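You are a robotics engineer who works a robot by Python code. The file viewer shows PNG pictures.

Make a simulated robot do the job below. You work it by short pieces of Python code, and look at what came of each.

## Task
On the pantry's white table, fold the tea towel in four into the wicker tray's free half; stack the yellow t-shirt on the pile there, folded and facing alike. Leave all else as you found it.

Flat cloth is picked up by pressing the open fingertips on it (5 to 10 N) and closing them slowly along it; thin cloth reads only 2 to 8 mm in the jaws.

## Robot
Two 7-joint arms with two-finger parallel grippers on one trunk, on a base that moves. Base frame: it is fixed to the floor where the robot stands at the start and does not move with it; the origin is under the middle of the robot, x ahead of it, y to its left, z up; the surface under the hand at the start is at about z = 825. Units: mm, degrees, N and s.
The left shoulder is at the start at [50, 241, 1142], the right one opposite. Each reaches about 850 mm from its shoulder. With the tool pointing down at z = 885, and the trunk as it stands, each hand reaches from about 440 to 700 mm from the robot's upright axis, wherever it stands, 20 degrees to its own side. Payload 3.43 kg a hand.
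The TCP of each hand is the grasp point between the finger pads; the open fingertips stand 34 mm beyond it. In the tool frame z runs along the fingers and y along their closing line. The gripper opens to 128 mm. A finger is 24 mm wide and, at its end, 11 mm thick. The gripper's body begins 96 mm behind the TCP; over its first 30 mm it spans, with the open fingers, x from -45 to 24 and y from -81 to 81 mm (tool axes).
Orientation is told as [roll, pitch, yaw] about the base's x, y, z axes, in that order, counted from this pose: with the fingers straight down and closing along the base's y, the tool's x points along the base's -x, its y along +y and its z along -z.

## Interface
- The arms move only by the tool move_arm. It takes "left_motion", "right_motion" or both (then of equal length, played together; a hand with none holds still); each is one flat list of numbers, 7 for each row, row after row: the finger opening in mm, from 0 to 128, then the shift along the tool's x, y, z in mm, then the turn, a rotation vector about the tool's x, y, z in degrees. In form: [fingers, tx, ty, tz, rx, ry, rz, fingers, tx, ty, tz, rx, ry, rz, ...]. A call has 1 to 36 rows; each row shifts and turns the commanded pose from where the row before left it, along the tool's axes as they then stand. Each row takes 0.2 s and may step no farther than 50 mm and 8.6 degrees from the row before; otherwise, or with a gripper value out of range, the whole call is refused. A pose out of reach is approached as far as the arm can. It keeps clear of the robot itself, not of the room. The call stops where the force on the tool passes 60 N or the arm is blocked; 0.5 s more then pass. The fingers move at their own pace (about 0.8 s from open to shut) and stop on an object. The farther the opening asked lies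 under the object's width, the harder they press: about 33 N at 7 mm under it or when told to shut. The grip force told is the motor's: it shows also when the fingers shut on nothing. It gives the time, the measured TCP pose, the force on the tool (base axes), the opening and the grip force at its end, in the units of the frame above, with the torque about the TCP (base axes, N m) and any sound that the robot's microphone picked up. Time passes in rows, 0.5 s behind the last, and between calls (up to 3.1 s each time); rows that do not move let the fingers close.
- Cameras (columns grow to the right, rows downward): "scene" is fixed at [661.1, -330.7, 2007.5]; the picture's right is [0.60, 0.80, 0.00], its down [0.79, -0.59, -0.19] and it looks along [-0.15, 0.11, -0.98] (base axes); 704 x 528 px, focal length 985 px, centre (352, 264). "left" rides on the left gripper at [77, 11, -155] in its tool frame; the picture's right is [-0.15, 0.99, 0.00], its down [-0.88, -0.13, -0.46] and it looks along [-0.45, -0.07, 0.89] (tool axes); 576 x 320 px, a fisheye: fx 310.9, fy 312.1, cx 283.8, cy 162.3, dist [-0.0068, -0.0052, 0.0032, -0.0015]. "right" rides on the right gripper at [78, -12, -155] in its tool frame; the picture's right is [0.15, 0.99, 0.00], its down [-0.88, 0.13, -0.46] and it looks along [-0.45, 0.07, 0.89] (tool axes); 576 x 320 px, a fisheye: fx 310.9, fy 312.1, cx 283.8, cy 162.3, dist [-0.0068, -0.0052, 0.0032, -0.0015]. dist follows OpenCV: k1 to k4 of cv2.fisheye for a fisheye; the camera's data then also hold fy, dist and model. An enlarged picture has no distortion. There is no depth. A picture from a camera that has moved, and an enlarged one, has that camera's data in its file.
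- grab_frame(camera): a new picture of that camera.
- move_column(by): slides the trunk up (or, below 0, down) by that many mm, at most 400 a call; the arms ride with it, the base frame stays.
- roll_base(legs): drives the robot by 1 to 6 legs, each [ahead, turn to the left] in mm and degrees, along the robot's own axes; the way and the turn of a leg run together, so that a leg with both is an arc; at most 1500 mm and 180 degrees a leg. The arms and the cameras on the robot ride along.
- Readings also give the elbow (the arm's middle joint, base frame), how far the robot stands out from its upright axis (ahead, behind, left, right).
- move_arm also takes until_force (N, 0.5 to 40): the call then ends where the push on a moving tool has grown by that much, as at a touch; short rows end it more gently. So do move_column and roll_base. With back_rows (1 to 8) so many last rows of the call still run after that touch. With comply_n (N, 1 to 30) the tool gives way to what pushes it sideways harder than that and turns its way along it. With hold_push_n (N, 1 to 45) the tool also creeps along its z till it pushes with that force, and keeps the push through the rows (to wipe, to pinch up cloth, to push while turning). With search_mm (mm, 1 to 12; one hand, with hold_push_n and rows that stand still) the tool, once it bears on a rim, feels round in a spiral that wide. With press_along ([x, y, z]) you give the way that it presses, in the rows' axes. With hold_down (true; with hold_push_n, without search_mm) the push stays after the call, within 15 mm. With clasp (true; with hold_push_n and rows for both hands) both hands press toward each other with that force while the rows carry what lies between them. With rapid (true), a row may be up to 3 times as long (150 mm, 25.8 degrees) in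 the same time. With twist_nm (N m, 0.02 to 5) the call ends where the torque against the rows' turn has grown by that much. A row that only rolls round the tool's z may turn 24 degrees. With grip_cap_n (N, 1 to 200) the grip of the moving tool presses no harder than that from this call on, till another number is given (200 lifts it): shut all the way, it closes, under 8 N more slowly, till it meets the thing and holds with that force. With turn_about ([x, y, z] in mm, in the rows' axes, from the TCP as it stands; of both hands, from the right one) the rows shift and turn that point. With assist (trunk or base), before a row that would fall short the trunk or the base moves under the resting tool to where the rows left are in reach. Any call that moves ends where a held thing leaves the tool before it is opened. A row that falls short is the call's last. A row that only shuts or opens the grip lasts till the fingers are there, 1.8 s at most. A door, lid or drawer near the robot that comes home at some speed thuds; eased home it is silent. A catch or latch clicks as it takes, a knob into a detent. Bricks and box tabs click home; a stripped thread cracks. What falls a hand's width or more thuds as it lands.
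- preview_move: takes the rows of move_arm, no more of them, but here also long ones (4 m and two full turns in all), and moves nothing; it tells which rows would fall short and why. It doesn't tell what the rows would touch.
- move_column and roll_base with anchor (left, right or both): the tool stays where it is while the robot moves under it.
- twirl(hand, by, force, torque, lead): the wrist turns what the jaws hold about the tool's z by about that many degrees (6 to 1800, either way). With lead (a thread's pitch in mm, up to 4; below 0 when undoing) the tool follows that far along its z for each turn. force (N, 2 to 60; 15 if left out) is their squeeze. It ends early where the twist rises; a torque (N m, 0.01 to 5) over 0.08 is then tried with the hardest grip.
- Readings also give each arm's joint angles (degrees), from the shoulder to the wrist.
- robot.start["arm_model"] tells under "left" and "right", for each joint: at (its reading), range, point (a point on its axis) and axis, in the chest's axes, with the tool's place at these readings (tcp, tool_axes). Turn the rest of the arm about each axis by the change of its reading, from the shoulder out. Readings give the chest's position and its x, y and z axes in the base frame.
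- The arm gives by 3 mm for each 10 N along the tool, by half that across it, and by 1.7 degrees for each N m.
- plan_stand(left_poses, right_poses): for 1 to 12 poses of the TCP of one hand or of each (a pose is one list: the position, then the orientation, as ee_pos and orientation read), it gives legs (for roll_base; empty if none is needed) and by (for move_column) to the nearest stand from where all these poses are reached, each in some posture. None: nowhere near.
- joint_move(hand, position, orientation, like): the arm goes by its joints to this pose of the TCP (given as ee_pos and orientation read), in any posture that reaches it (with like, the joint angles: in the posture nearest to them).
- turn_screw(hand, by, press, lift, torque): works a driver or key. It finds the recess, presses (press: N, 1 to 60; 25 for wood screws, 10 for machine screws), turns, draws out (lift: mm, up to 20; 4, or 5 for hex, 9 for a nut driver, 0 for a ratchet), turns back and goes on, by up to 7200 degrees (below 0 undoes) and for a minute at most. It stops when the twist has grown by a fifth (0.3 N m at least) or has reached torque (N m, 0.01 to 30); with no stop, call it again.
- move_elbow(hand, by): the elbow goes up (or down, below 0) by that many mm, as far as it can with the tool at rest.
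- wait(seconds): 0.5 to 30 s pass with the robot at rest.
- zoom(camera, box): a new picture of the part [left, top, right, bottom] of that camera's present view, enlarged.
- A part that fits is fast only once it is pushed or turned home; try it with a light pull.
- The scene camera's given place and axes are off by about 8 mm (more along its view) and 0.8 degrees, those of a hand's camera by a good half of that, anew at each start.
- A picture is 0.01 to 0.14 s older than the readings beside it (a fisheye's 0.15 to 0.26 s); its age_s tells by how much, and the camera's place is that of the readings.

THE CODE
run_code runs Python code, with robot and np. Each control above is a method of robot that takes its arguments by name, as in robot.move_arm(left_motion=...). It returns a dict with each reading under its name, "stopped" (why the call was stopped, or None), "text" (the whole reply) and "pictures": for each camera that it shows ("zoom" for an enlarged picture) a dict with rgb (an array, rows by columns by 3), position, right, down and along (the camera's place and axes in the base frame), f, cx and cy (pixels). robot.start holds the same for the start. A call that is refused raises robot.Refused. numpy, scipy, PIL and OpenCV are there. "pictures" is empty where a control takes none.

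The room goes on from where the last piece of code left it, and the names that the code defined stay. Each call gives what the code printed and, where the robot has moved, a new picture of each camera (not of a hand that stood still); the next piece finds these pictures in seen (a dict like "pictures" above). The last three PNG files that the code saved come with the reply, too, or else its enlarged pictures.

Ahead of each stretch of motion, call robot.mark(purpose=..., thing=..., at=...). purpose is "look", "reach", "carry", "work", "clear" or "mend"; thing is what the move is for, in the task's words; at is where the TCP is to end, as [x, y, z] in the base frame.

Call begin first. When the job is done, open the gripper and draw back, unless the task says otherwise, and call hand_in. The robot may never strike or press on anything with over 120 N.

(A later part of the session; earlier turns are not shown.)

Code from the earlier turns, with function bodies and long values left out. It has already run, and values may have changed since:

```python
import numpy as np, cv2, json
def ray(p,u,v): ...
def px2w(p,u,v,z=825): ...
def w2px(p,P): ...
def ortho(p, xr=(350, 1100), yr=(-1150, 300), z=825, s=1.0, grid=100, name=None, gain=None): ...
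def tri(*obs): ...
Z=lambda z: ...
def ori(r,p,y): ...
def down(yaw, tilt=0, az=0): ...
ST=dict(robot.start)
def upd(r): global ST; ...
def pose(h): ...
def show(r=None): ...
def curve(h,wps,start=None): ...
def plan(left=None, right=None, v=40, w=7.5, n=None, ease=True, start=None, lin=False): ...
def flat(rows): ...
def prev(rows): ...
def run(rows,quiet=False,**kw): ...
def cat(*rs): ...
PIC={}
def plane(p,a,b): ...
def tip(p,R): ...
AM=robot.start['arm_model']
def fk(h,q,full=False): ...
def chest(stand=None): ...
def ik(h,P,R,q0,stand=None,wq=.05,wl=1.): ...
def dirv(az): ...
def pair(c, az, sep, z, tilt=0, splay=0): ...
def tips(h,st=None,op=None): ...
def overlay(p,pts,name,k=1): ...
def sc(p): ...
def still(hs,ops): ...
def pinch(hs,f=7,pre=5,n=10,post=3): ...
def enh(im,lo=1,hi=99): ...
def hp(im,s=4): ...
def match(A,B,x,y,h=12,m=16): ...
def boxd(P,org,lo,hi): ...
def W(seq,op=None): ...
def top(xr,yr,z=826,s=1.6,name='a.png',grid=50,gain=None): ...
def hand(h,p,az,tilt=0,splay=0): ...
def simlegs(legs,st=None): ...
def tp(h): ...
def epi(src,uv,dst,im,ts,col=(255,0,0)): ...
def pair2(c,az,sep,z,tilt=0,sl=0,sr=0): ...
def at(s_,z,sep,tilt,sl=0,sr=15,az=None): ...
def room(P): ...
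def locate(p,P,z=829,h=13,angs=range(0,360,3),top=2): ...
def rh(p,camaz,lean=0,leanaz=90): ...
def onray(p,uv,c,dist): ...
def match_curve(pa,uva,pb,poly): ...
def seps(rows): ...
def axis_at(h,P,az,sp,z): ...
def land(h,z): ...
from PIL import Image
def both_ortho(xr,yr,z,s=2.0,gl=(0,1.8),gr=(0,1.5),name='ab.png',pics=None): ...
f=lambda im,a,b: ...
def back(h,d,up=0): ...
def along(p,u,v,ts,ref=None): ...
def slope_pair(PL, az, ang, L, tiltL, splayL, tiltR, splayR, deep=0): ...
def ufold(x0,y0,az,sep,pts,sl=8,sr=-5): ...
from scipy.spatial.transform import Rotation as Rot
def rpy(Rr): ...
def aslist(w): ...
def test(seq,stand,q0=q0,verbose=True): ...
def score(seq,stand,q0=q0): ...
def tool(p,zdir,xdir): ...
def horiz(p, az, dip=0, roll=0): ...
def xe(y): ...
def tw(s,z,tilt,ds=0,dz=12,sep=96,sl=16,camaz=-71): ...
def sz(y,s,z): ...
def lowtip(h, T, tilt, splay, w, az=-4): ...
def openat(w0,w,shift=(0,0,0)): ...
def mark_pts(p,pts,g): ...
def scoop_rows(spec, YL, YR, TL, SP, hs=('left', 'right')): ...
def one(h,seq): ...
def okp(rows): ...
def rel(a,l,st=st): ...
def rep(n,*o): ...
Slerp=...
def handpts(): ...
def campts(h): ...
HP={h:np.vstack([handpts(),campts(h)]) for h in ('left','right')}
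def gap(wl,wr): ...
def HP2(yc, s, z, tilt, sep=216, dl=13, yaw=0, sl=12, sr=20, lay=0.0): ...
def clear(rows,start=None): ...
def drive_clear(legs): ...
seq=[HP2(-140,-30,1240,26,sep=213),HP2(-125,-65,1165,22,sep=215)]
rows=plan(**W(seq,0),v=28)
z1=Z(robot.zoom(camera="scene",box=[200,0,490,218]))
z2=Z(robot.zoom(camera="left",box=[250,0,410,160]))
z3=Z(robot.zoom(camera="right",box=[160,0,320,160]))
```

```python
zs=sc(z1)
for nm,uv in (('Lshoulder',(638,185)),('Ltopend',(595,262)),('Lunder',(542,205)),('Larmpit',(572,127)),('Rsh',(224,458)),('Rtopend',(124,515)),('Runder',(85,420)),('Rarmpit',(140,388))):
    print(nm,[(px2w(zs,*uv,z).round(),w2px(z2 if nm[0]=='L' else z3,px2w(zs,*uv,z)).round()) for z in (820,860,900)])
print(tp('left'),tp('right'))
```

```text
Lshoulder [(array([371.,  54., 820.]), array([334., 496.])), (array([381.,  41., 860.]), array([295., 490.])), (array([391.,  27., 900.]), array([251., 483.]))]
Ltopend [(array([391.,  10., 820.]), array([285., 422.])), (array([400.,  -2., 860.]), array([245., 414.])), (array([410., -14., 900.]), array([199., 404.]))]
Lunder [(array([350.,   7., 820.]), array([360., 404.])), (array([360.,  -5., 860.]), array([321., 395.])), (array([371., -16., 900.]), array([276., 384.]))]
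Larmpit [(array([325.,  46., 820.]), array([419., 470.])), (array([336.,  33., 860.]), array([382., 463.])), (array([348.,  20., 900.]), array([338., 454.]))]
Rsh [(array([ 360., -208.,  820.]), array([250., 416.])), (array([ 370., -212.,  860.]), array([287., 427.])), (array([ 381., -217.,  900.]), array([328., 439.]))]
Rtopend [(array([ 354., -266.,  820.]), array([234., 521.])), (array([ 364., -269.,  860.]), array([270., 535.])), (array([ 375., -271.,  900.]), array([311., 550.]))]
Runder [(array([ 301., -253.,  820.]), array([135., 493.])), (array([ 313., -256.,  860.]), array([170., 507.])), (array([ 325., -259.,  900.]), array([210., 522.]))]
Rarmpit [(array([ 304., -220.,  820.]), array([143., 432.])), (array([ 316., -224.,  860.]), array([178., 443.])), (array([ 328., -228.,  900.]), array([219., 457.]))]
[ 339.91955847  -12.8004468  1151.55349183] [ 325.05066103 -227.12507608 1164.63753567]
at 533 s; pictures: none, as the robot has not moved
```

```python
seq=[HP2(-120,-36,1162,22,sep=215,yaw=-14),HP2(-145,-30,1138,22,sep=215,yaw=-15),HP2(-225,-24,1128,22,sep=215,yaw=-15)]
rows=plan(**W(seq,0),v=20)
if okp(rows):
    robot.mark(purpose="work",thing="yellow t-shirt",at=[float(v) for v in seq[-1]['left'][0]])
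    r=run(rows)
    z1=Z(robot.zoom(camera="scene",box=[140,0,480,255])); Image.fromarray(z1["rgb"]).save("z1.png")
```

```text
PREVIEW 11 every row is in reach
stopped: None
left [391.5, -111.1, 1146.0] [-22.5, 11.0, 66.5] F [1.1, 2.2, -0.9] open 2.7 gf 33.2 q [131.3, 41.7, -97.9, 107.6, -64.4, 76.7, -39.7] elb [216.0, 236.0, 1299.0]
right [316.0, -331.8, 1158.0] [23.6, 18.5, -101.2] F [2.0, 0.1, 1.4] open 2.3 gf 32.5 q [150.6, 48.0, -108.5, 123.2, -62.1, 71.5, -6.7] elb [75.0, -647.0, 1329.0]
t 536.1 base [-51.9, -177.9, -4.6] chest [-53.2, -176.7, 1139.1] out [470.0, 280.0, 500.0, 520.0]
at 537 s; pictures: scene, right, left, z1.png
```

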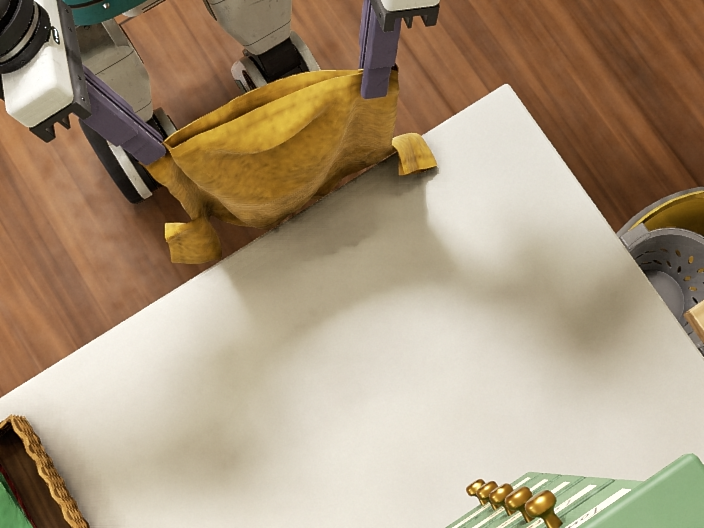

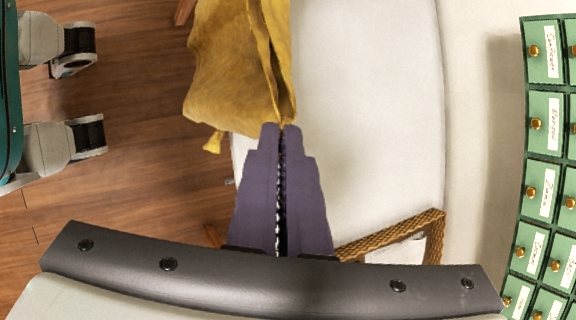

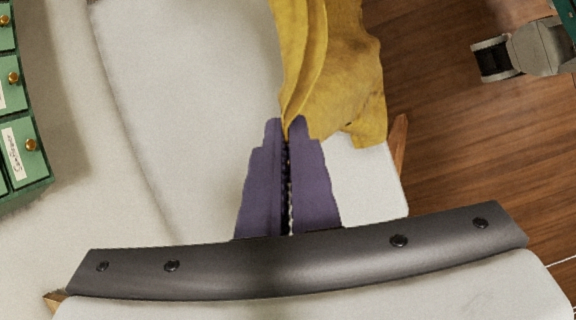

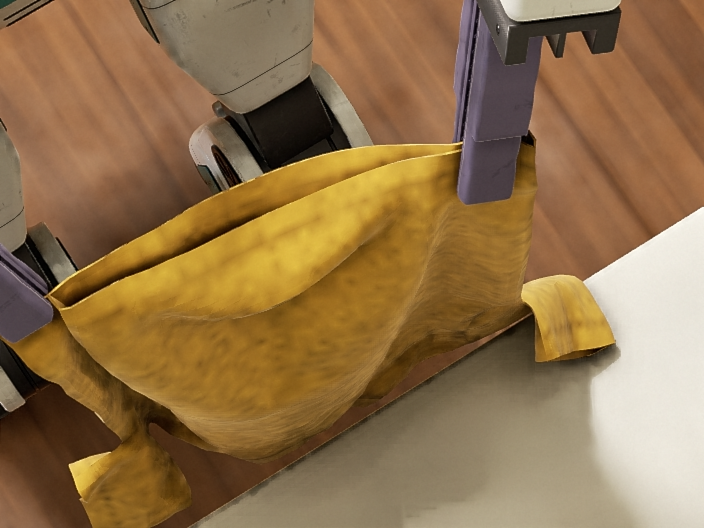

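```python
z1=Z(robot.zoom(camera="scene",box=[350,100,470,200])); Image.fromarray(z1["rgb"]).save("z1.png")
z2=Z(robot.zoom(camera="left",box=[290,50,410,170]))
z3=Z(robot.zoom(camera="right",box=[170,60,290,180]))
Image.fromarray(np.hstack([z2["rgb"],z3["rgb"]])).save("z2.png")
```

```text
at 540 s; pictures: z1.png, z2.png
```

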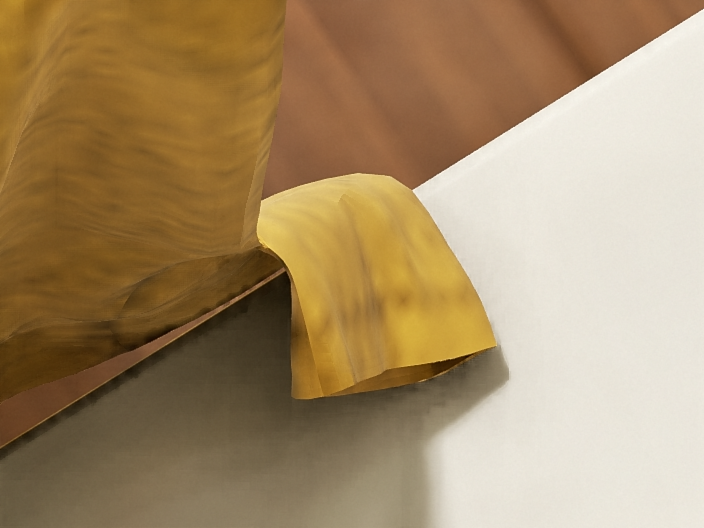

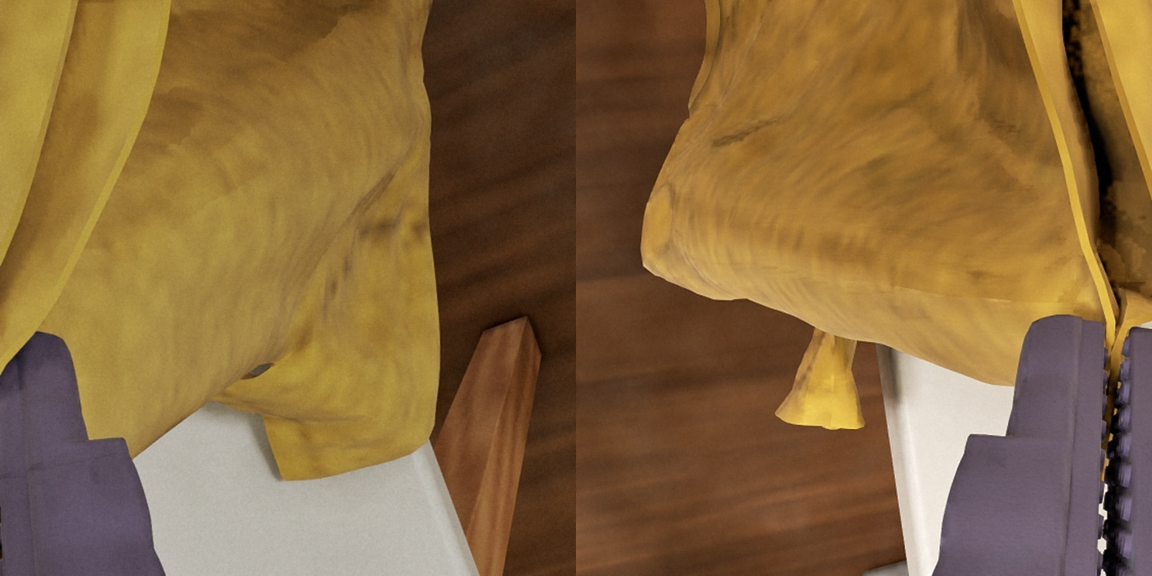

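```python
seq=[HP2(-222,80,1110,26,sep=215,yaw=-7,lay=.2),HP2(-212,200,1035,32,sep=215,yaw=-1,lay=.5),HP2(-205,295,915,34,sep=215,lay=.85)]
rows=plan(**W(seq,0),v=24); clear(rows)
if okp(rows):
    robot.mark(purpose="work",thing="yellow t-shirt",at=[float(v) for v in seq[-1]['left'][0]])
    r=run(rows)
    z1=Z(robot.zoom(camera="scene",box=[120,60,600,420])); Image.fromarray(z1["rgb"]).save("z1.png")
```

```text
CLEAR {'left': (93, 16, 'body low', 964), 'right': (63, 17, 'body low', 958)}
PREVIEW 20 every row is in reach
stopped: None
left [662.9, -110.4, 939.9] [-34.5, 10.1, 78.8] F [0.2, 0.5, -3.0] open 2.7 gf 32.9 q [100.1, 23.0, -110.6, 65.6, -89.5, 45.6, -46.8] elb [312.0, 140.0, 1183.0]
right [659.9, -342.5, 941.3] [35.5, 16.6, -82.3] F [1.3, -1.3, 3.7] open 2.3 gf 32.6 q [98.0, 21.6, -110.1, 57.6, -73.5, 41.1, -64.1] elb [262.0, -541.0, 1173.0]
t 544.5 base [-51.9, -177.9, -4.6] chest [-53.2, -177.0, 1138.9] out [750.0, 280.0, 420.0, 410.0]
at 545 s; pictures: scene, right, left, z1.png
```

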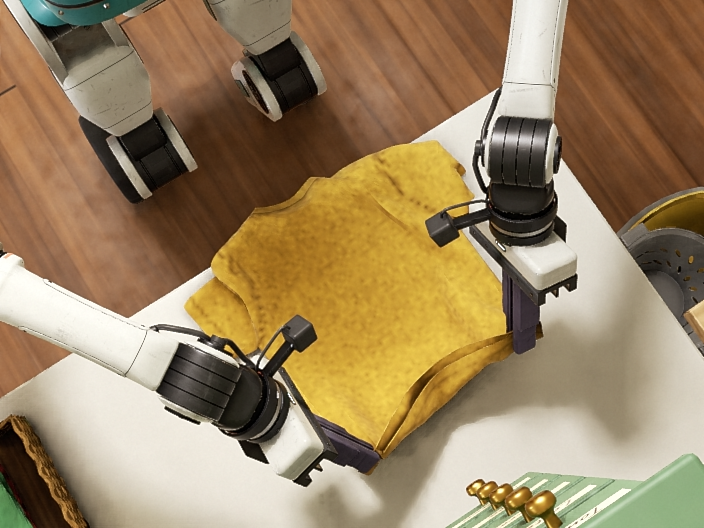

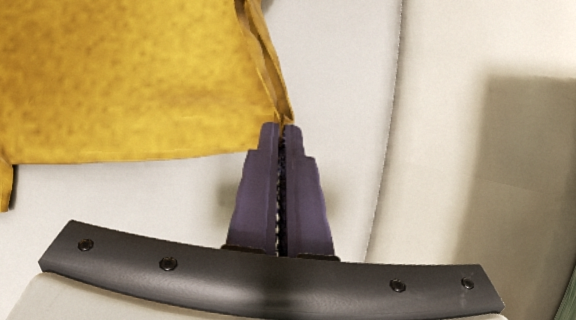

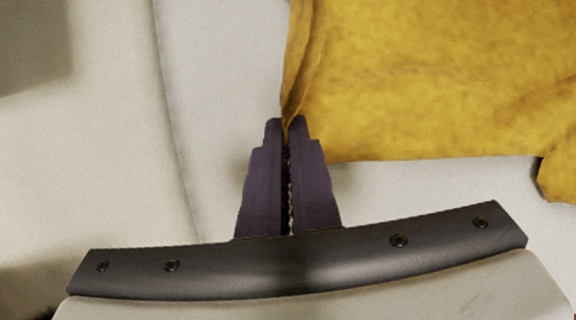

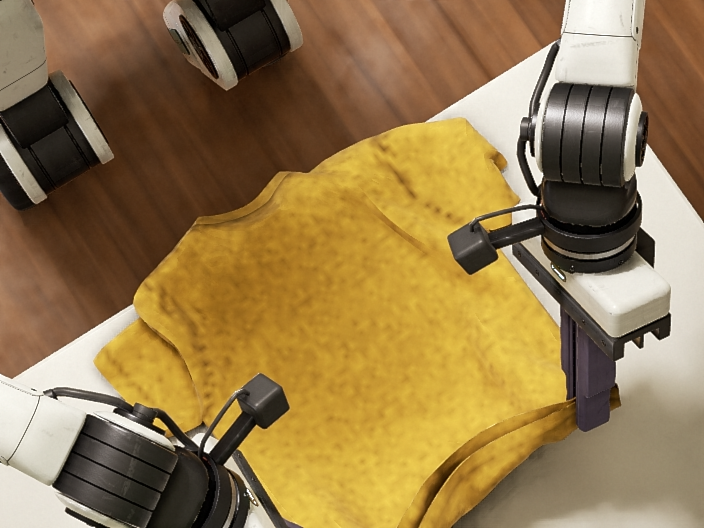

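```python
S=seen
zp=top((320,760),(-450,50),z=832,s=1.8,name='a.png')
```

```text
at 545 s; pictures: a.png
```

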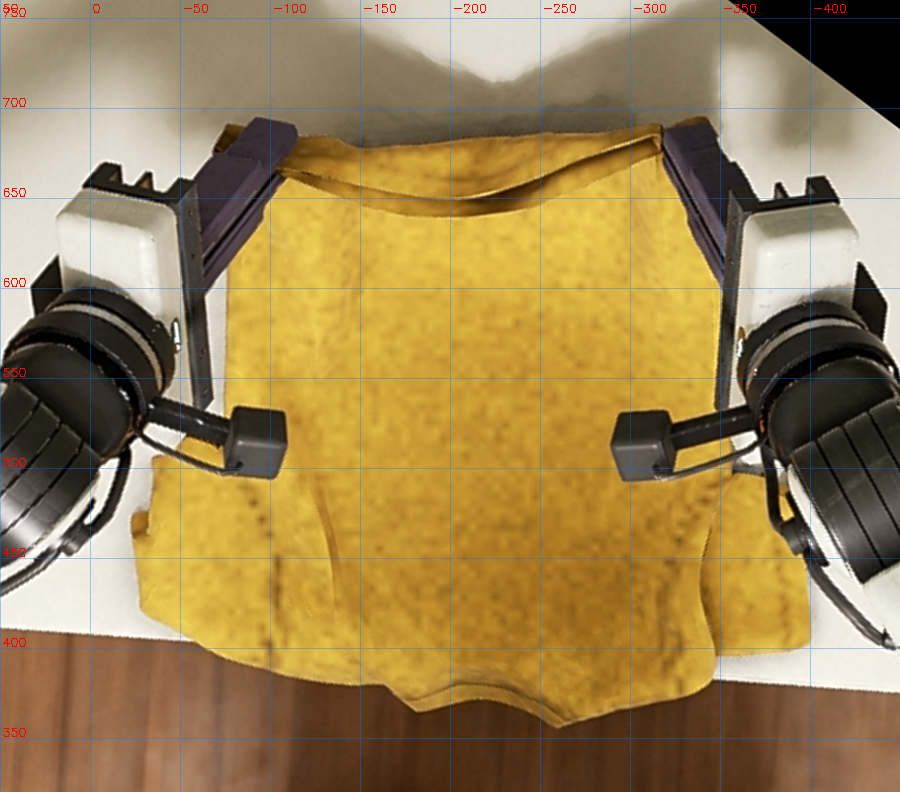

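```python
w1=HP2(-205,312,872,32,sep=215,lay=.95); w2=HP2(-205,320,842,30,sep=215,lay=1,dl=12)
rows=plan(**W([w1,w2],0),v=20); clear(rows)
if okp(rows):
    robot.mark(purpose="work",thing="yellow t-shirt",at=[float(v) for v in w2['left'][0]])
    r=run(rows)
    print(tips('left')[:,2].min(),tips('right')[:,2].min())
```

```text
CLEAR {'left': (97, 0, 'body low', 904), 'right': (65, 0, 'body low', 894)}
PREVIEW 6 every row is in reach
stopped: None
left [689.5, -111.1, 871.1] [-30.9, 10.1, 80.1] F [-0.5, 2.1, -2.8] open 2.7 gf 33.3 q [89.9, 14.8, -107.6, 46.5, -84.1, 45.4, -59.0] elb [324.0, 96.0, 1132.0]
right [686.8, -345.4, 870.2] [31.7, 17.3, -83.8] F [1.6, -0.9, 1.7] open 2.3 gf 32.7 q [86.3, 10.6, -103.7, 32.2, -67.2, 45.2, -80.8] elb [281.0, -483.0, 1114.0]
t 547.3 base [-51.9, -177.9, -4.6] chest [-53.3, -177.0, 1138.9] out [780.0, 280.0, 370.0, 340.0]
834.0295499274902 832.9169325146614
at 548 s; pictures: scene, right, left
```

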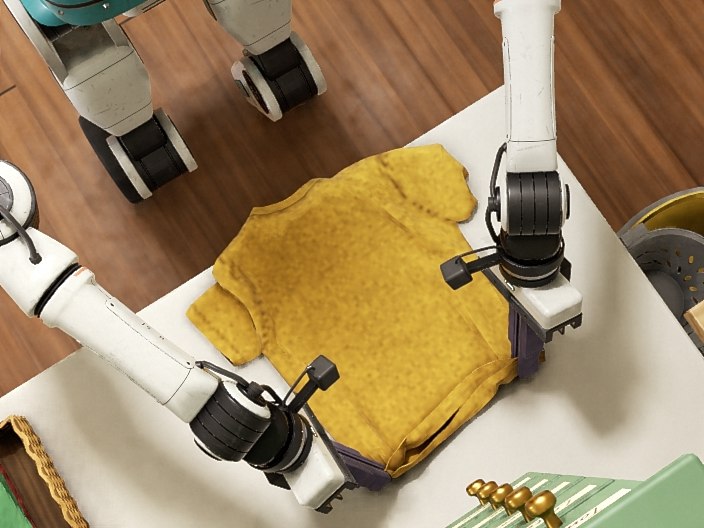

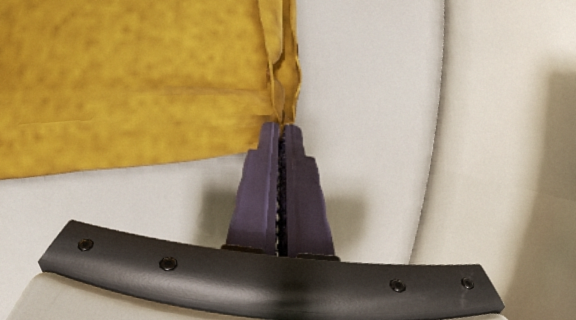

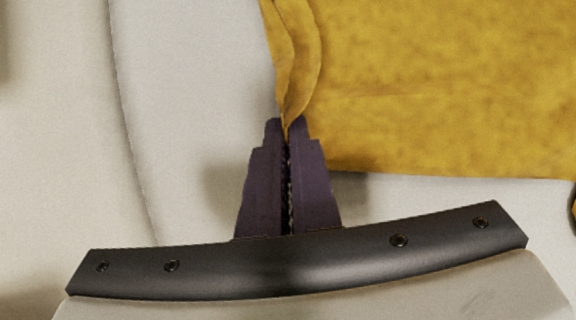

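```python
print({h:AM[h]['range'] for h in AM})
qn={h:ST[h+'_joint angles'] for h in ('left','right')}
st=ST['robot x, y, heading']
for camaz in (176,-4):
    print('camaz',camaz)
    for h,pts in (('left',[(460,-45,830),(460,-200,850),(700,-85,830),(700,-170,850)]),('right',[(448,-380,830),(448,-220,850),(685,-340,830),(685,-250,850)])):
        for p in pts:
            for lean in ((0,) if p[0]<500 else (25,)):
                P,Rr=rh(p,camaz,lean,-4)
                print(h,p,lean,rpy(Rr),Rr.apply([0,0,1]).round(2),ik(h,P,Rr,qn[h]))
```

```text
{'left': [[-66.0, 170.0], [-23.0, 147.0], [-147.0, 147.0], [2.0, 144.0], [-164.0, 164.0], [-115.0, 115.0], [-172.0, 172.0]], 'right': [[-66.0, 170.0], [-23.0, 147.0], [-147.0, 147.0], [2.0, 144.0], [-164.0, 164.0], [-115.0, 115.0], [-172.0, 172.0]]}
camaz 176
left (460, -45, 830) 0 [ 0.  0. -4.] [ 0.  0. -1.] (array([ 101.,   33., -113.,   90.,  -81.,   73., -125.]), 0.1, array([ 293.,  191., 1182.]), array([ 460.,  -45., 1100.]))
left (460, -200, 850) 0 [ 0.  0. -4.] [ 0.  0. -1.] (array([  98.,    8., -107.,   73.,  -77.,   78., -118.]), 0.1, array([ 324.,   61., 1179.]), array([ 460., -200., 1120.]))
left (700, -85, 830) 25 [  0. -25.  -4.] [ 0.42 -0.03 -0.91] (array([  90.,    8., -111.,   38.,  -87.,   56., -146.]), 0.2, array([ 326.,   62., 1133.]), array([ 586.,  -77., 1075.]))
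left (700, -170, 850) 25 [  0. -25.  -4.] [ 0.42 -0.03 -0.91] (array([  88.,  -10., -108.,   13.,  -85.,   61., -153.]), 2.1, array([ 310.,  -38., 1121.]), array([ 583., -161., 1094.]))
right (448, -380, 830) 0 [ 0.  0. -4.] [ 0.  0. -1.] (array([ 102.,   29., -115.,   86.,  -77.,   72., -128.]), 0.1, array([ 241., -579., 1189.]), array([ 448., -380., 1100.]))
right (448, -220, 850) 0 [ 0.  0. -4.] [ 0.  0. -1.] (array([ 101.,    6., -111.,   74.,  -73.,   75., -117.]), 0.0, array([ 281., -459., 1193.]), array([ 448., -220., 1120.]))
right (685, -340, 830) 25 [  0. -25.  -4.] [ 0.42 -0.03 -0.91] (array([  89.,   -1., -115.,   26.,  -80.,   56., -150.]), 0.2, array([ 288., -420., 1126.]), array([ 571., -332., 1075.]))
right (685, -250, 850) 25 [  0. -25.  -4.] [ 0.42 -0.03 -0.91] (array([  87.,  -17., -114.,    9.,  -80.,   60., -151.]), 6.6, array([ 276., -336., 1117.]), array([ 561., -246., 1092.]))
camaz -4
left (460, -45, 830) 0 [  0.   0. 176.] [ 0.  0. -1.] (array([ 111.,   28., -128.,   90.,  -70.,   64.,   52.]), 0.2, array([ 292.,  170., 1227.]), array([ 460.,  -45., 1100.]))
left (460, -200, 850) 0 [  0.   0. 176.] [ 0.  0. -1.] (array([ 109.,    3., -124.,   73.,  -60.,   67.,   58.]), 0.2, array([ 312.,   38., 1229.]), array([ 460., -200., 1120.]))
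left (700, -85, 830) 25 [  0.  25. 176.] [ 0.42 -0.03 -0.91] (array([  91.,    8., -113.,   38.,  -84.,   55.,   33.]), 0.2, array([ 326.,   60., 1136.]), array([ 586.,  -77., 1075.]))
left (700, -170, 850) 25 [  0.  25. 176.] [ 0.42 -0.03 -0.91] (array([  87.,  -12., -108.,   11.,  -84.,   61.,   26.]), 1.7, array([ 307.,  -45., 1119.]), array([ 584., -161., 1094.]))
right (448, -380, 830) 0 [  0.   0. 176.] [ 0.  0. -1.] (array([ 112.,   24., -131.,   86.,  -65.,   62.,   48.]), 0.2, array([ 242., -553., 1235.]), array([ 448., -380., 1100.]))
right (448, -220, 850) 0 [  0.   0. 176.] [ 0.  0. -1.] (array([ 113.,   -1., -131.,   74.,  -51.,   62.,   55.]), 0.2, array([ 268., -422., 1250.]), array([ 448., -220., 1120.]))
right (685, -340, 830) 25 [  0.  25. 176.] [ 0.42 -0.03 -0.91] (array([  90.,   -2., -120.,   25.,  -75.,   55.,   29.]), 0.3, array([ 288., -416., 1129.]), array([ 572., -332., 1075.]))
right (685, -250, 850) 25 [  0.  25. 176.] [ 0.42 -0.03 -0.91] (array([  87.,  -18., -115.,    8.,  -78.,   60.,   28.]), 6.6, array([ 275., -334., 1116.]), array([ 561., -246., 1092.]))
at 548 s; pictures: none, as the robot has not moved
```

```python
w0={h:pose(h) for h in ('left','right')}
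A={h:openat(w0[h],34) for h in w0}
B={h:openat(w0[h],40,(16,0,24)) for h in w0}
C={'left':hand('left',(690,-95,905),20,20,8),'right':hand('right',(680,-340,905),-28,20,12)}
Dd={'left':rh((462,-36,885),-4),'right':rh((447,-388,885),-4)}
r1={h:np.vstack([one(h,[(A[h][0]*.5+w0[h][0]*.5,A[h][1],30),(*A[h],36),(*A[h],38)])]) for h in w0}
r2=plan(**{h:[(*B[h],40),(*C[h],55),(*Dd[h],72)] for h in w0},start={h:A[h] for h in w0},v=40)
for h in w0: r2[h][:,0]=np.maximum(r2[h][:,0],40)
rows=cat(r1,r2); clear(rows); print(rpy(C['left'][1]),rpy(C['right'][1]))
if okp(rows):
    robot.mark(purpose="clear",thing="yellow t-shirt",at=[float(v) for v in C['left'][0]])
    r=run({h:x[:9] for h,x in rows.items()},quiet=True)
    robot.mark(purpose="reach",thing="sleeves of the yellow t-shirt",at=[float(v) for v in Dd['left'][0]])
    r=run({h:x[9:] for h,x in rows.items()})
```

```text
CLEAR {'left': (68, 6, 'body low', 908), 'right': (21, 6, 'body low', 898)}
[-20.18076151   7.51466415 107.24803631] [  20.41031175   11.2665188  -113.84199043]
PREVIEW 19 right hand would fall short: row 4, 5 (row 4: the arm is stretched; short by 19.0 mm and 0.0 degrees; another posture of the arm reaches the last pose; with assist the robot looks for a place from which the rows are in reach)
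at 548 s; pictures: scene
```

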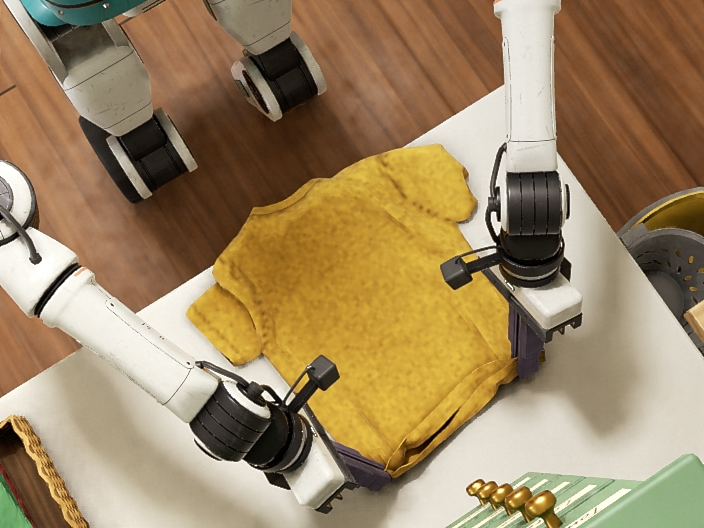

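```python
T={h:tp(h) for h in w0}
A={h:openat(hand(h,T[h]+[0,0,1],-4,35,12 if h=='left' else 20),32) for h in w0}
B={h:openat(hand(h,T[h]+[9,0,24],-4,40,12 if h=='left' else 20),36) for h in w0}
C={'left':hand('left',(655,-90,905),20,28,8),'right':hand('right',(640,-340,905),-28,28,12)}
mid={h:(A[h][0]*.5+w0[h][0]*.5,Slerp([0,1],Rot.concatenate([w0[h][1],A[h][1]]))(.5)) for h in w0}
r1={h:one(h,[(*mid[h],30),(*A[h],34),(*A[h],36)]) for h in w0}
r2=plan(**{h:[(*B[h],38),(*C[h],50),(*Dd[h],72)] for h in w0},start={h:A[h] for h in w0},v=40)
for h in w0: r2[h][:,0]=np.maximum(r2[h][:,0],36)
rows=cat(r1,r2); clear(rows)
if okp(rows):
    robot.mark(purpose="clear",thing="yellow t-shirt",at=[float(v) for v in C['left'][0]])
    r=run({h:x[:8] for h,x in rows.items()},quiet=True)
    robot.mark(purpose="reach",thing="sleeves of the yellow t-shirt",at=[float(v) for v in Dd['left'][0]])
    r=run({h:x[8:] for h,x in rows.items()})
```

```text
CLEAR {'left': (96, 5, 'body low', 903), 'right': (59, 5, 'body low', 894)}
PREVIEW 20 every row is in reach
stopped: None
left [462.7, -36.3, 920.1] [0.3, -0.1, 176.0] F [-0.1, -0.7, 0.5] open 72.2 gf 0.1 q [111.3, 33.1, -117.7, 90.5, -71.5, 74.7, 51.2] elb [281.0, 193.0, 1228.0]
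right [447.8, -388.1, 919.3] [0.0, -0.1, 176.1] F [2.6, 1.3, 1.8] open 71.4 gf 0.1 q [115.5, 27.2, -125.8, 86.5, -64.4, 70.0, 46.8] elb [227.0, -569.0, 1250.0]
t 553.1 base [-51.9, -177.9, -4.6] chest [-53.2, -176.9, 1138.9] out [620.0, 280.0, 470.0, 440.0]
at 553 s; pictures: scene, right, left
```

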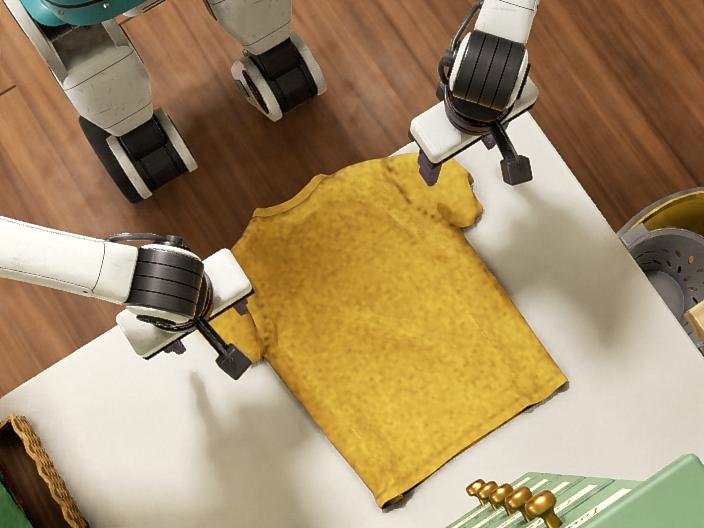

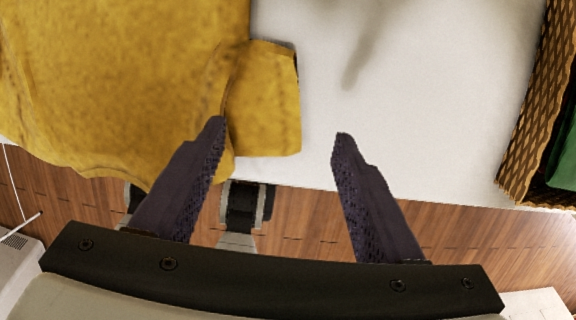

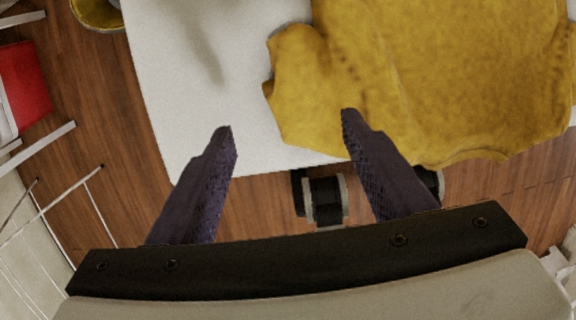

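```python
S=seen
zp=top((320,780),(-450,50),z=830,s=1.8,name='a.png'); PIC['flat']=zp
z2=Z(robot.zoom(camera="left",box=[220,0,400,180]))
z3=Z(robot.zoom(camera="right",box=[180,10,360,190]))
Image.fromarray(np.hstack([f(z2["rgb"],0,1.25),f(z3["rgb"],0,1.1)])).save("z2.png")
a=ortho(S['left'],(340,560),(-190,20),z=830,s=3,grid=20,gain=(0,1.25)); b=ortho(S['right'],(340,560),(-440,-230),z=830,s=3,grid=20,gain=(0,1.1))
Image.fromarray(np.hstack([a,b])).save("z3.png")
```

```text
at 553 s; pictures: a.png, z2.png, z3.png
```

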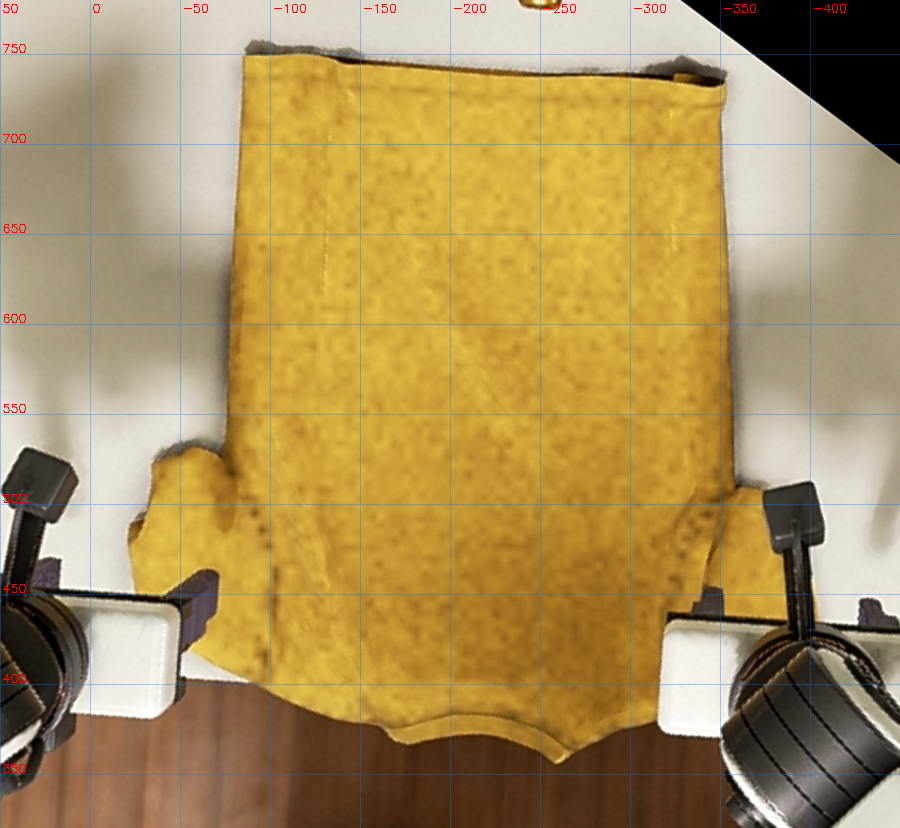

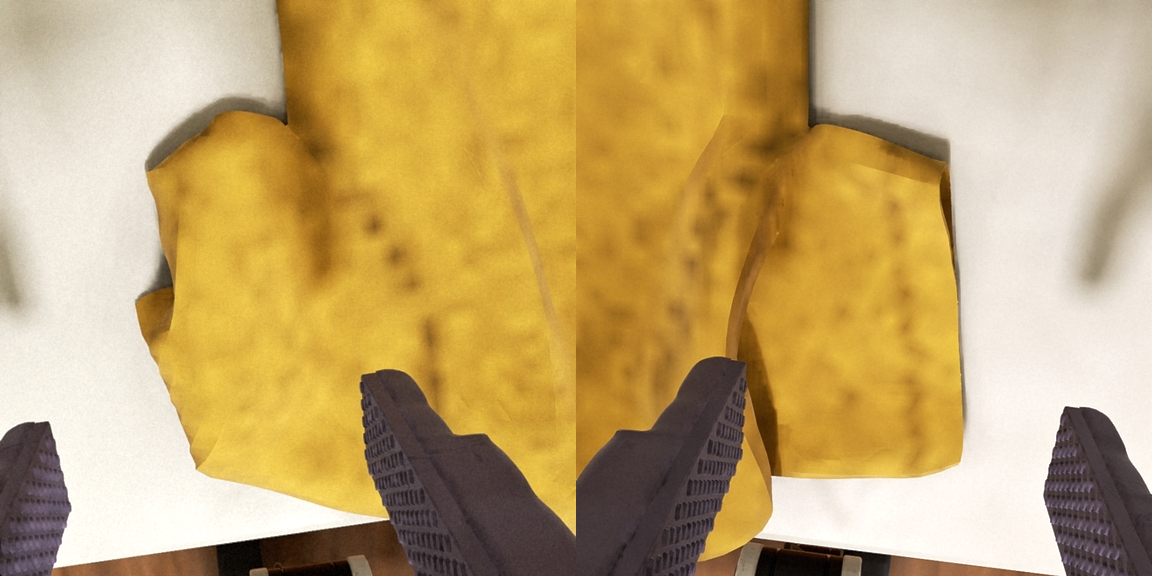

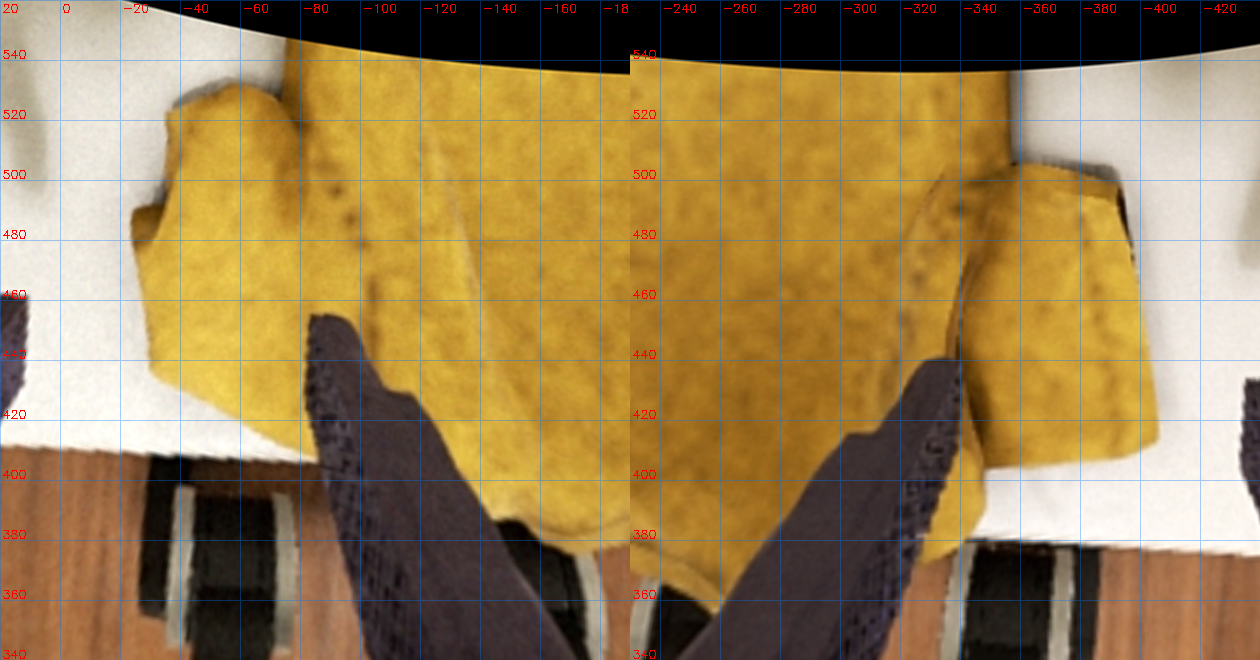

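```python
G={'left':rh((468,-47,834),-4,1.5,-94),'right':rh((456,-388,834),-4,1.5,86)}
OW={'left':68,'right':62}
rows=plan(**{h:[(*G[h],OW[h])] for h in G},v=22)
robot.mark(purpose="reach",thing="sleeves of the yellow t-shirt",at=[float(v) for v in G['left'][0]])
if okp(rows):
    r=run(rows,quiet=True)
    r=run({h:np.array([[OW[h],0,0,0,0,0,0]]*5,float) for h in G},hold_push_n=8)
    print(r['text'][:600])
```

```text
PREVIEW 4 every row is in reach
stopped: None
left [467.7, -46.5, 860.0] [1.5, -0.1, 176.0] F [-2.9, 2.1, 8.5] open 68.2 gf 0.1 q [104.1, 31.0, -119.0, 88.0, -75.2, 68.3, 51.5] elb [295.0, 183.0, 1197.0]
right [455.1, -388.8, 861.6] [-1.4, 0.1, 176.1] F [0.1, -0.2, 2.5] open 63.6 gf 0.0 q [108.5, 26.6, -127.0, 84.1, -67.6, 63.8, 46.2] elb [240.0, -567.0, 1218.0]
t 555.7 base [-51.9, -177.9, -4.6] chest [-54.0, -176.9, 1139.0] out [620.0, 280.0, 460.0, 440.0]
time: 555.7
left_ee_pos: [467.7, -46.5, 860.0]
left_orientation: [1.5, -0.1, 176.0]
left_wrist_force: [-2.9, 2.1, 8.5]
left_mean force: [-1.15, 1.29, 3.79]
left_wrist_torque: [0.03, -0.07, 0.08]
left_opening: 68.2
left_finger_force: 0.1
left_joint angles: [104.1, 31.0, -119.0, 88.0, -75.2, 68.3, 51.5]
left_elbow: [295.0, 183.0, 1197.0]
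right_ee_pos: [455.1, -388.8, 861.6]
right_orientation: [-1.4, 0.1, 176.1]
right_wrist_force: [0.1, -0.2, 2.5]
right_mean force: [0.57, 0.0, 2.5]
right_wrist_torque: [-0.05, 0.1, -0.01]
right_opening: 63.6
right_finger_force: 0.0
right_joint angles: [108.5, 26.6
at 556 s; pictures: scene, right, left
```

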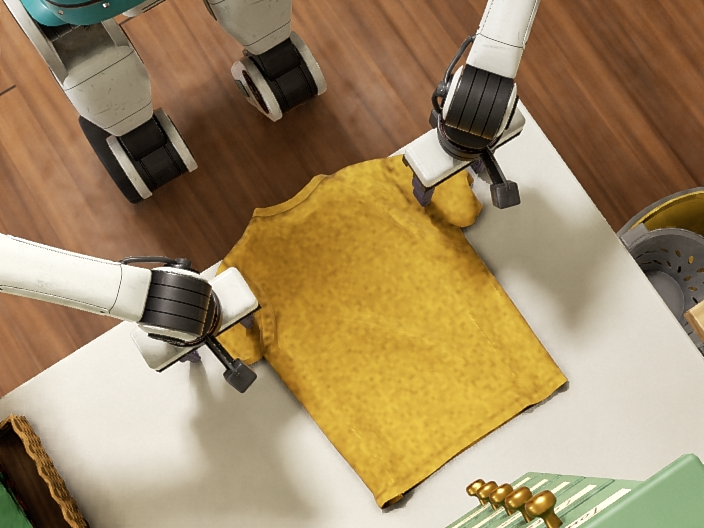

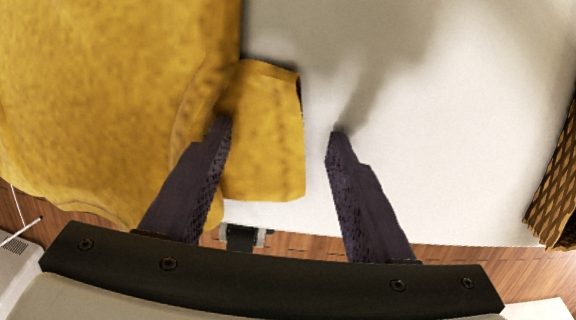

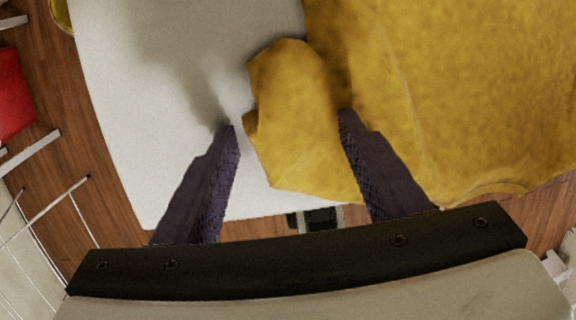

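```python
def closing(o0,n=10,shift=0,pre=3,post=3):
    rr=[[o0,0,0,0,0,0,0]]*pre+[[o0*(1-(i+1)/n),0,shift/n,0,0,0,0] for i in range(n)]+[[0,0,0,0,0,0,0]]*post
    return np.array(rr,float)
robot.mark(purpose="reach",thing="sleeves of the yellow t-shirt",at=[468,-60,860])
r=run({'left':closing(68,shift=16,pre=4),'right':closing(63,shift=-4,pre=4)},hold_push_n=8)
z2=Z(robot.zoom(camera="left",box=[200,20,380,200]))
z3=Z(robot.zoom(camera="right",box=[190,20,370,200]))
Image.fromarray(np.hstack([f(z2["rgb"],0,1.25),f(z3["rgb"],0,1.1)])).save("z2.png")
```

```text
stopped: None
left [467.1, -61.7, 860.7] [1.2, 0.1, 175.8] F [-0.1, 3.0, 7.3] open 7.0 gf 4.8 q [103.9, 28.6, -118.5, 87.2, -75.2, 68.5, 53.0] elb [300.0, 171.0, 1197.0]
right [456.3, -383.6, 860.9] [-1.7, 0.4, 176.2] F [-0.2, -0.6, 8.1] open 6.2 gf 5.6 q [108.2, 26.2, -126.6, 84.0, -67.9, 63.4, 46.5] elb [242.0, -565.0, 1217.0]
t 559.4 base [-51.9, -177.9, -4.6] chest [-54.2, -176.7, 1138.9] out [620.0, 280.0, 450.0, 440.0]
at 559 s; pictures: scene, right, left, z2.png
```

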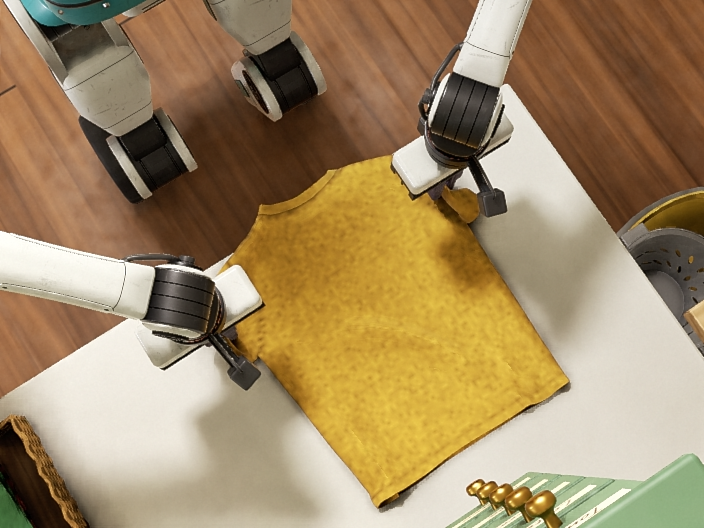

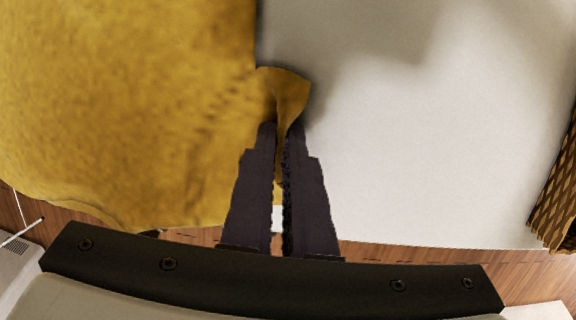

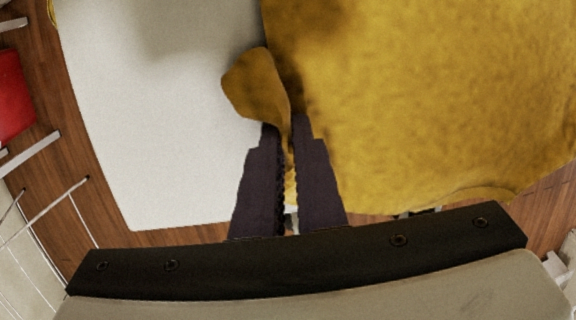

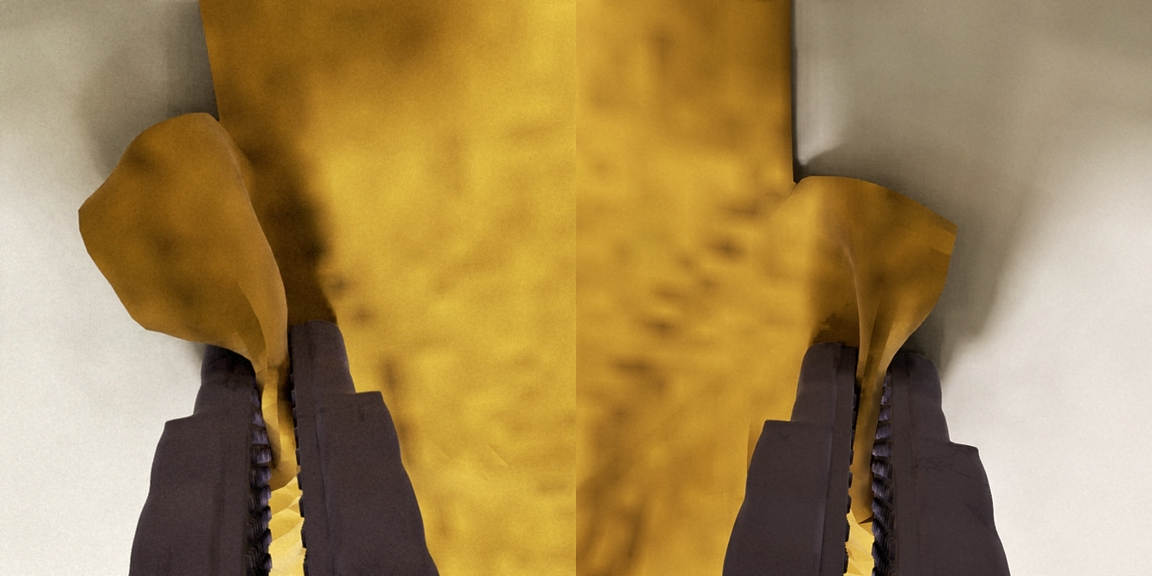

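```python
r=upd(robot.wait(seconds=0.5)); show(r)
S=seen
zp=top((320,780),(-450,50),z=830,s=1.8,name='a.png')
```

```text
stopped: None
left [467.1, -61.8, 860.7] [1.2, 0.1, 175.8] F [-0.1, 3.1, 7.4] open 7.0 gf 5.0 q [103.9, 28.6, -118.5, 87.2, -75.2, 68.5, 53.0] elb [300.0, 171.0, 1197.0]
right [456.3, -383.6, 860.9] [-1.7, 0.4, 176.2] F [-0.1, -0.6, 8.0] open 6.2 gf 6.0 q [108.2, 26.2, -126.6, 84.0, -67.9, 63.4, 46.5] elb [242.0, -565.0, 1217.0]
t 559.9 base [-51.9, -177.9, -4.6] chest [-54.2, -176.7, 1138.9] out [620.0, 280.0, 450.0, 440.0]
at 560 s; pictures: scene, a.png
```

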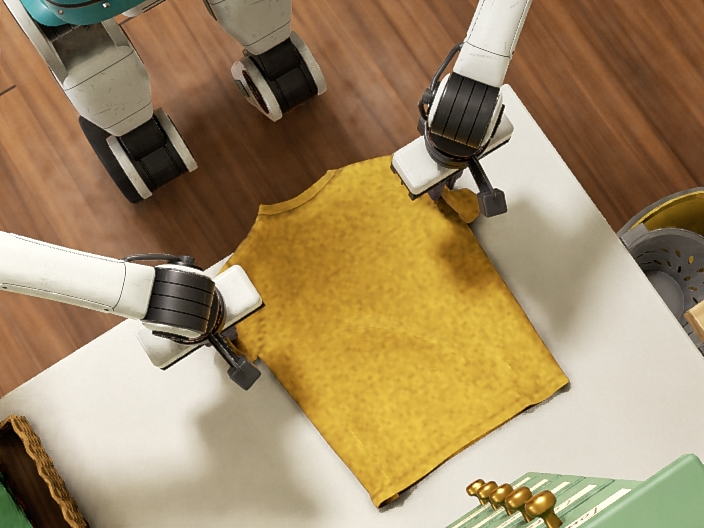

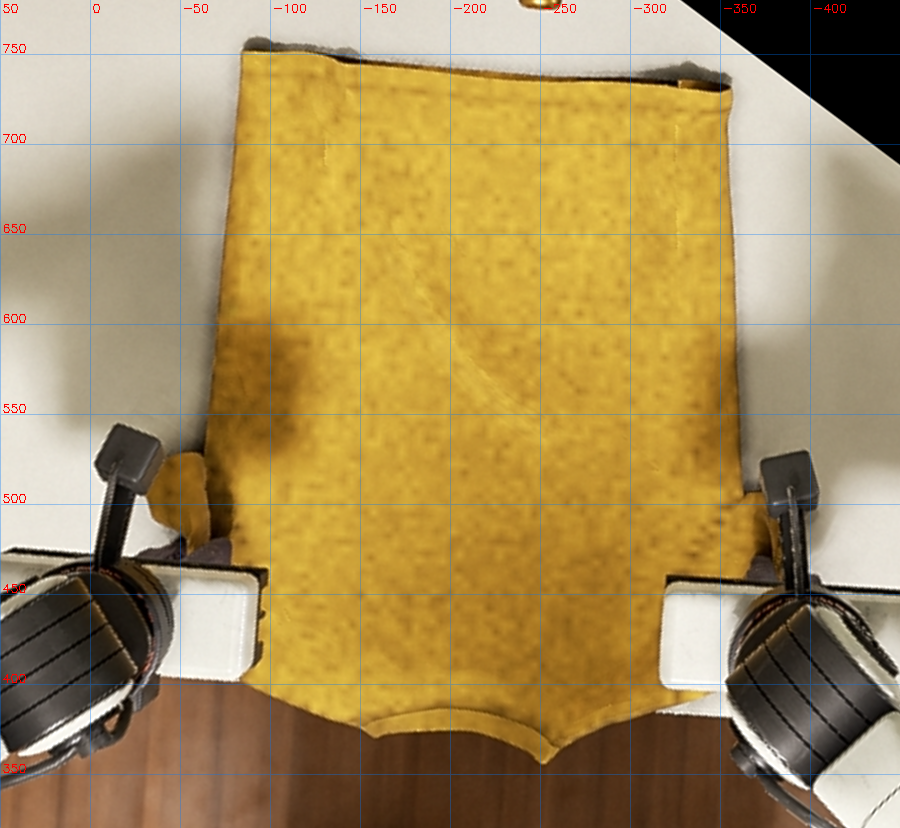

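```python
r=run({h:np.array([[0,0,0,-1.0,0,0,0],[0,0,0,-1.0,0,0,0],[0,0,0,0,0,0,0],[0,0,0,0,0,0,0]],float) for h in G})
```

```text
stopped: None
left [467.2, -62.1, 860.8] [1.1, 0.0, 175.8] F [-1.0, 2.6, 6.3] open 7.0 gf 3.9 q [103.9, 28.6, -118.4, 87.2, -75.1, 68.6, 53.0] elb [300.0, 170.0, 1197.0]
right [456.2, -383.9, 861.2] [-1.6, 0.4, 176.2] F [0.2, -0.1, 5.0] open 5.5 gf 4.3 q [108.3, 26.2, -126.6, 84.1, -67.8, 63.6, 46.6] elb [242.0, -565.0, 1217.0]
t 560.8 base [-51.9, -177.9, -4.6] chest [-53.8, -176.8, 1138.8] out [620.0, 280.0, 450.0, 440.0]
at 561 s; pictures: scene
```

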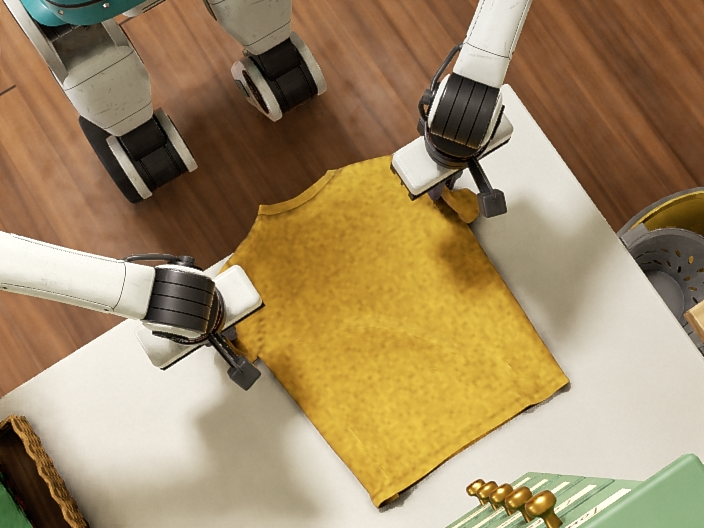

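```python
rr={'left':np.array([[12,0,2,1,0,0,0],[12,0,2,0,0,0,0]]+[[0,0,0,0,0,0,0]]*4,float),'right':np.array([[12,0,-2,1,0,0,0],[12,0,-2,0,0,0,0]]+[[0,0,0,0,0,0,0]]*4,float)}
r=run(rr,hold_push_n=6)
```

```text
stopped: None
left [466.6, -66.7, 860.8] [1.6, 0.1, 175.9] F [0.1, 1.0, 5.3] open 5.1 gf 33.3 q [103.7, 28.3, -118.1, 87.2, -75.1, 68.3, 53.4] elb [301.0, 169.0, 1196.0]
right [456.5, -380.5, 860.9] [-1.7, 0.4, 176.1] F [1.0, 0.7, 6.0] open 4.3 gf 10.3 q [108.1, 25.8, -126.4, 83.9, -67.9, 63.5, 47.0] elb [243.0, -563.0, 1217.0]
t 567.0 base [-51.9, -177.9, -4.6] chest [-54.0, -176.8, 1138.9] out [620.0, 280.0, 450.0, 440.0]
at 567 s; pictures: scene, right, left
```

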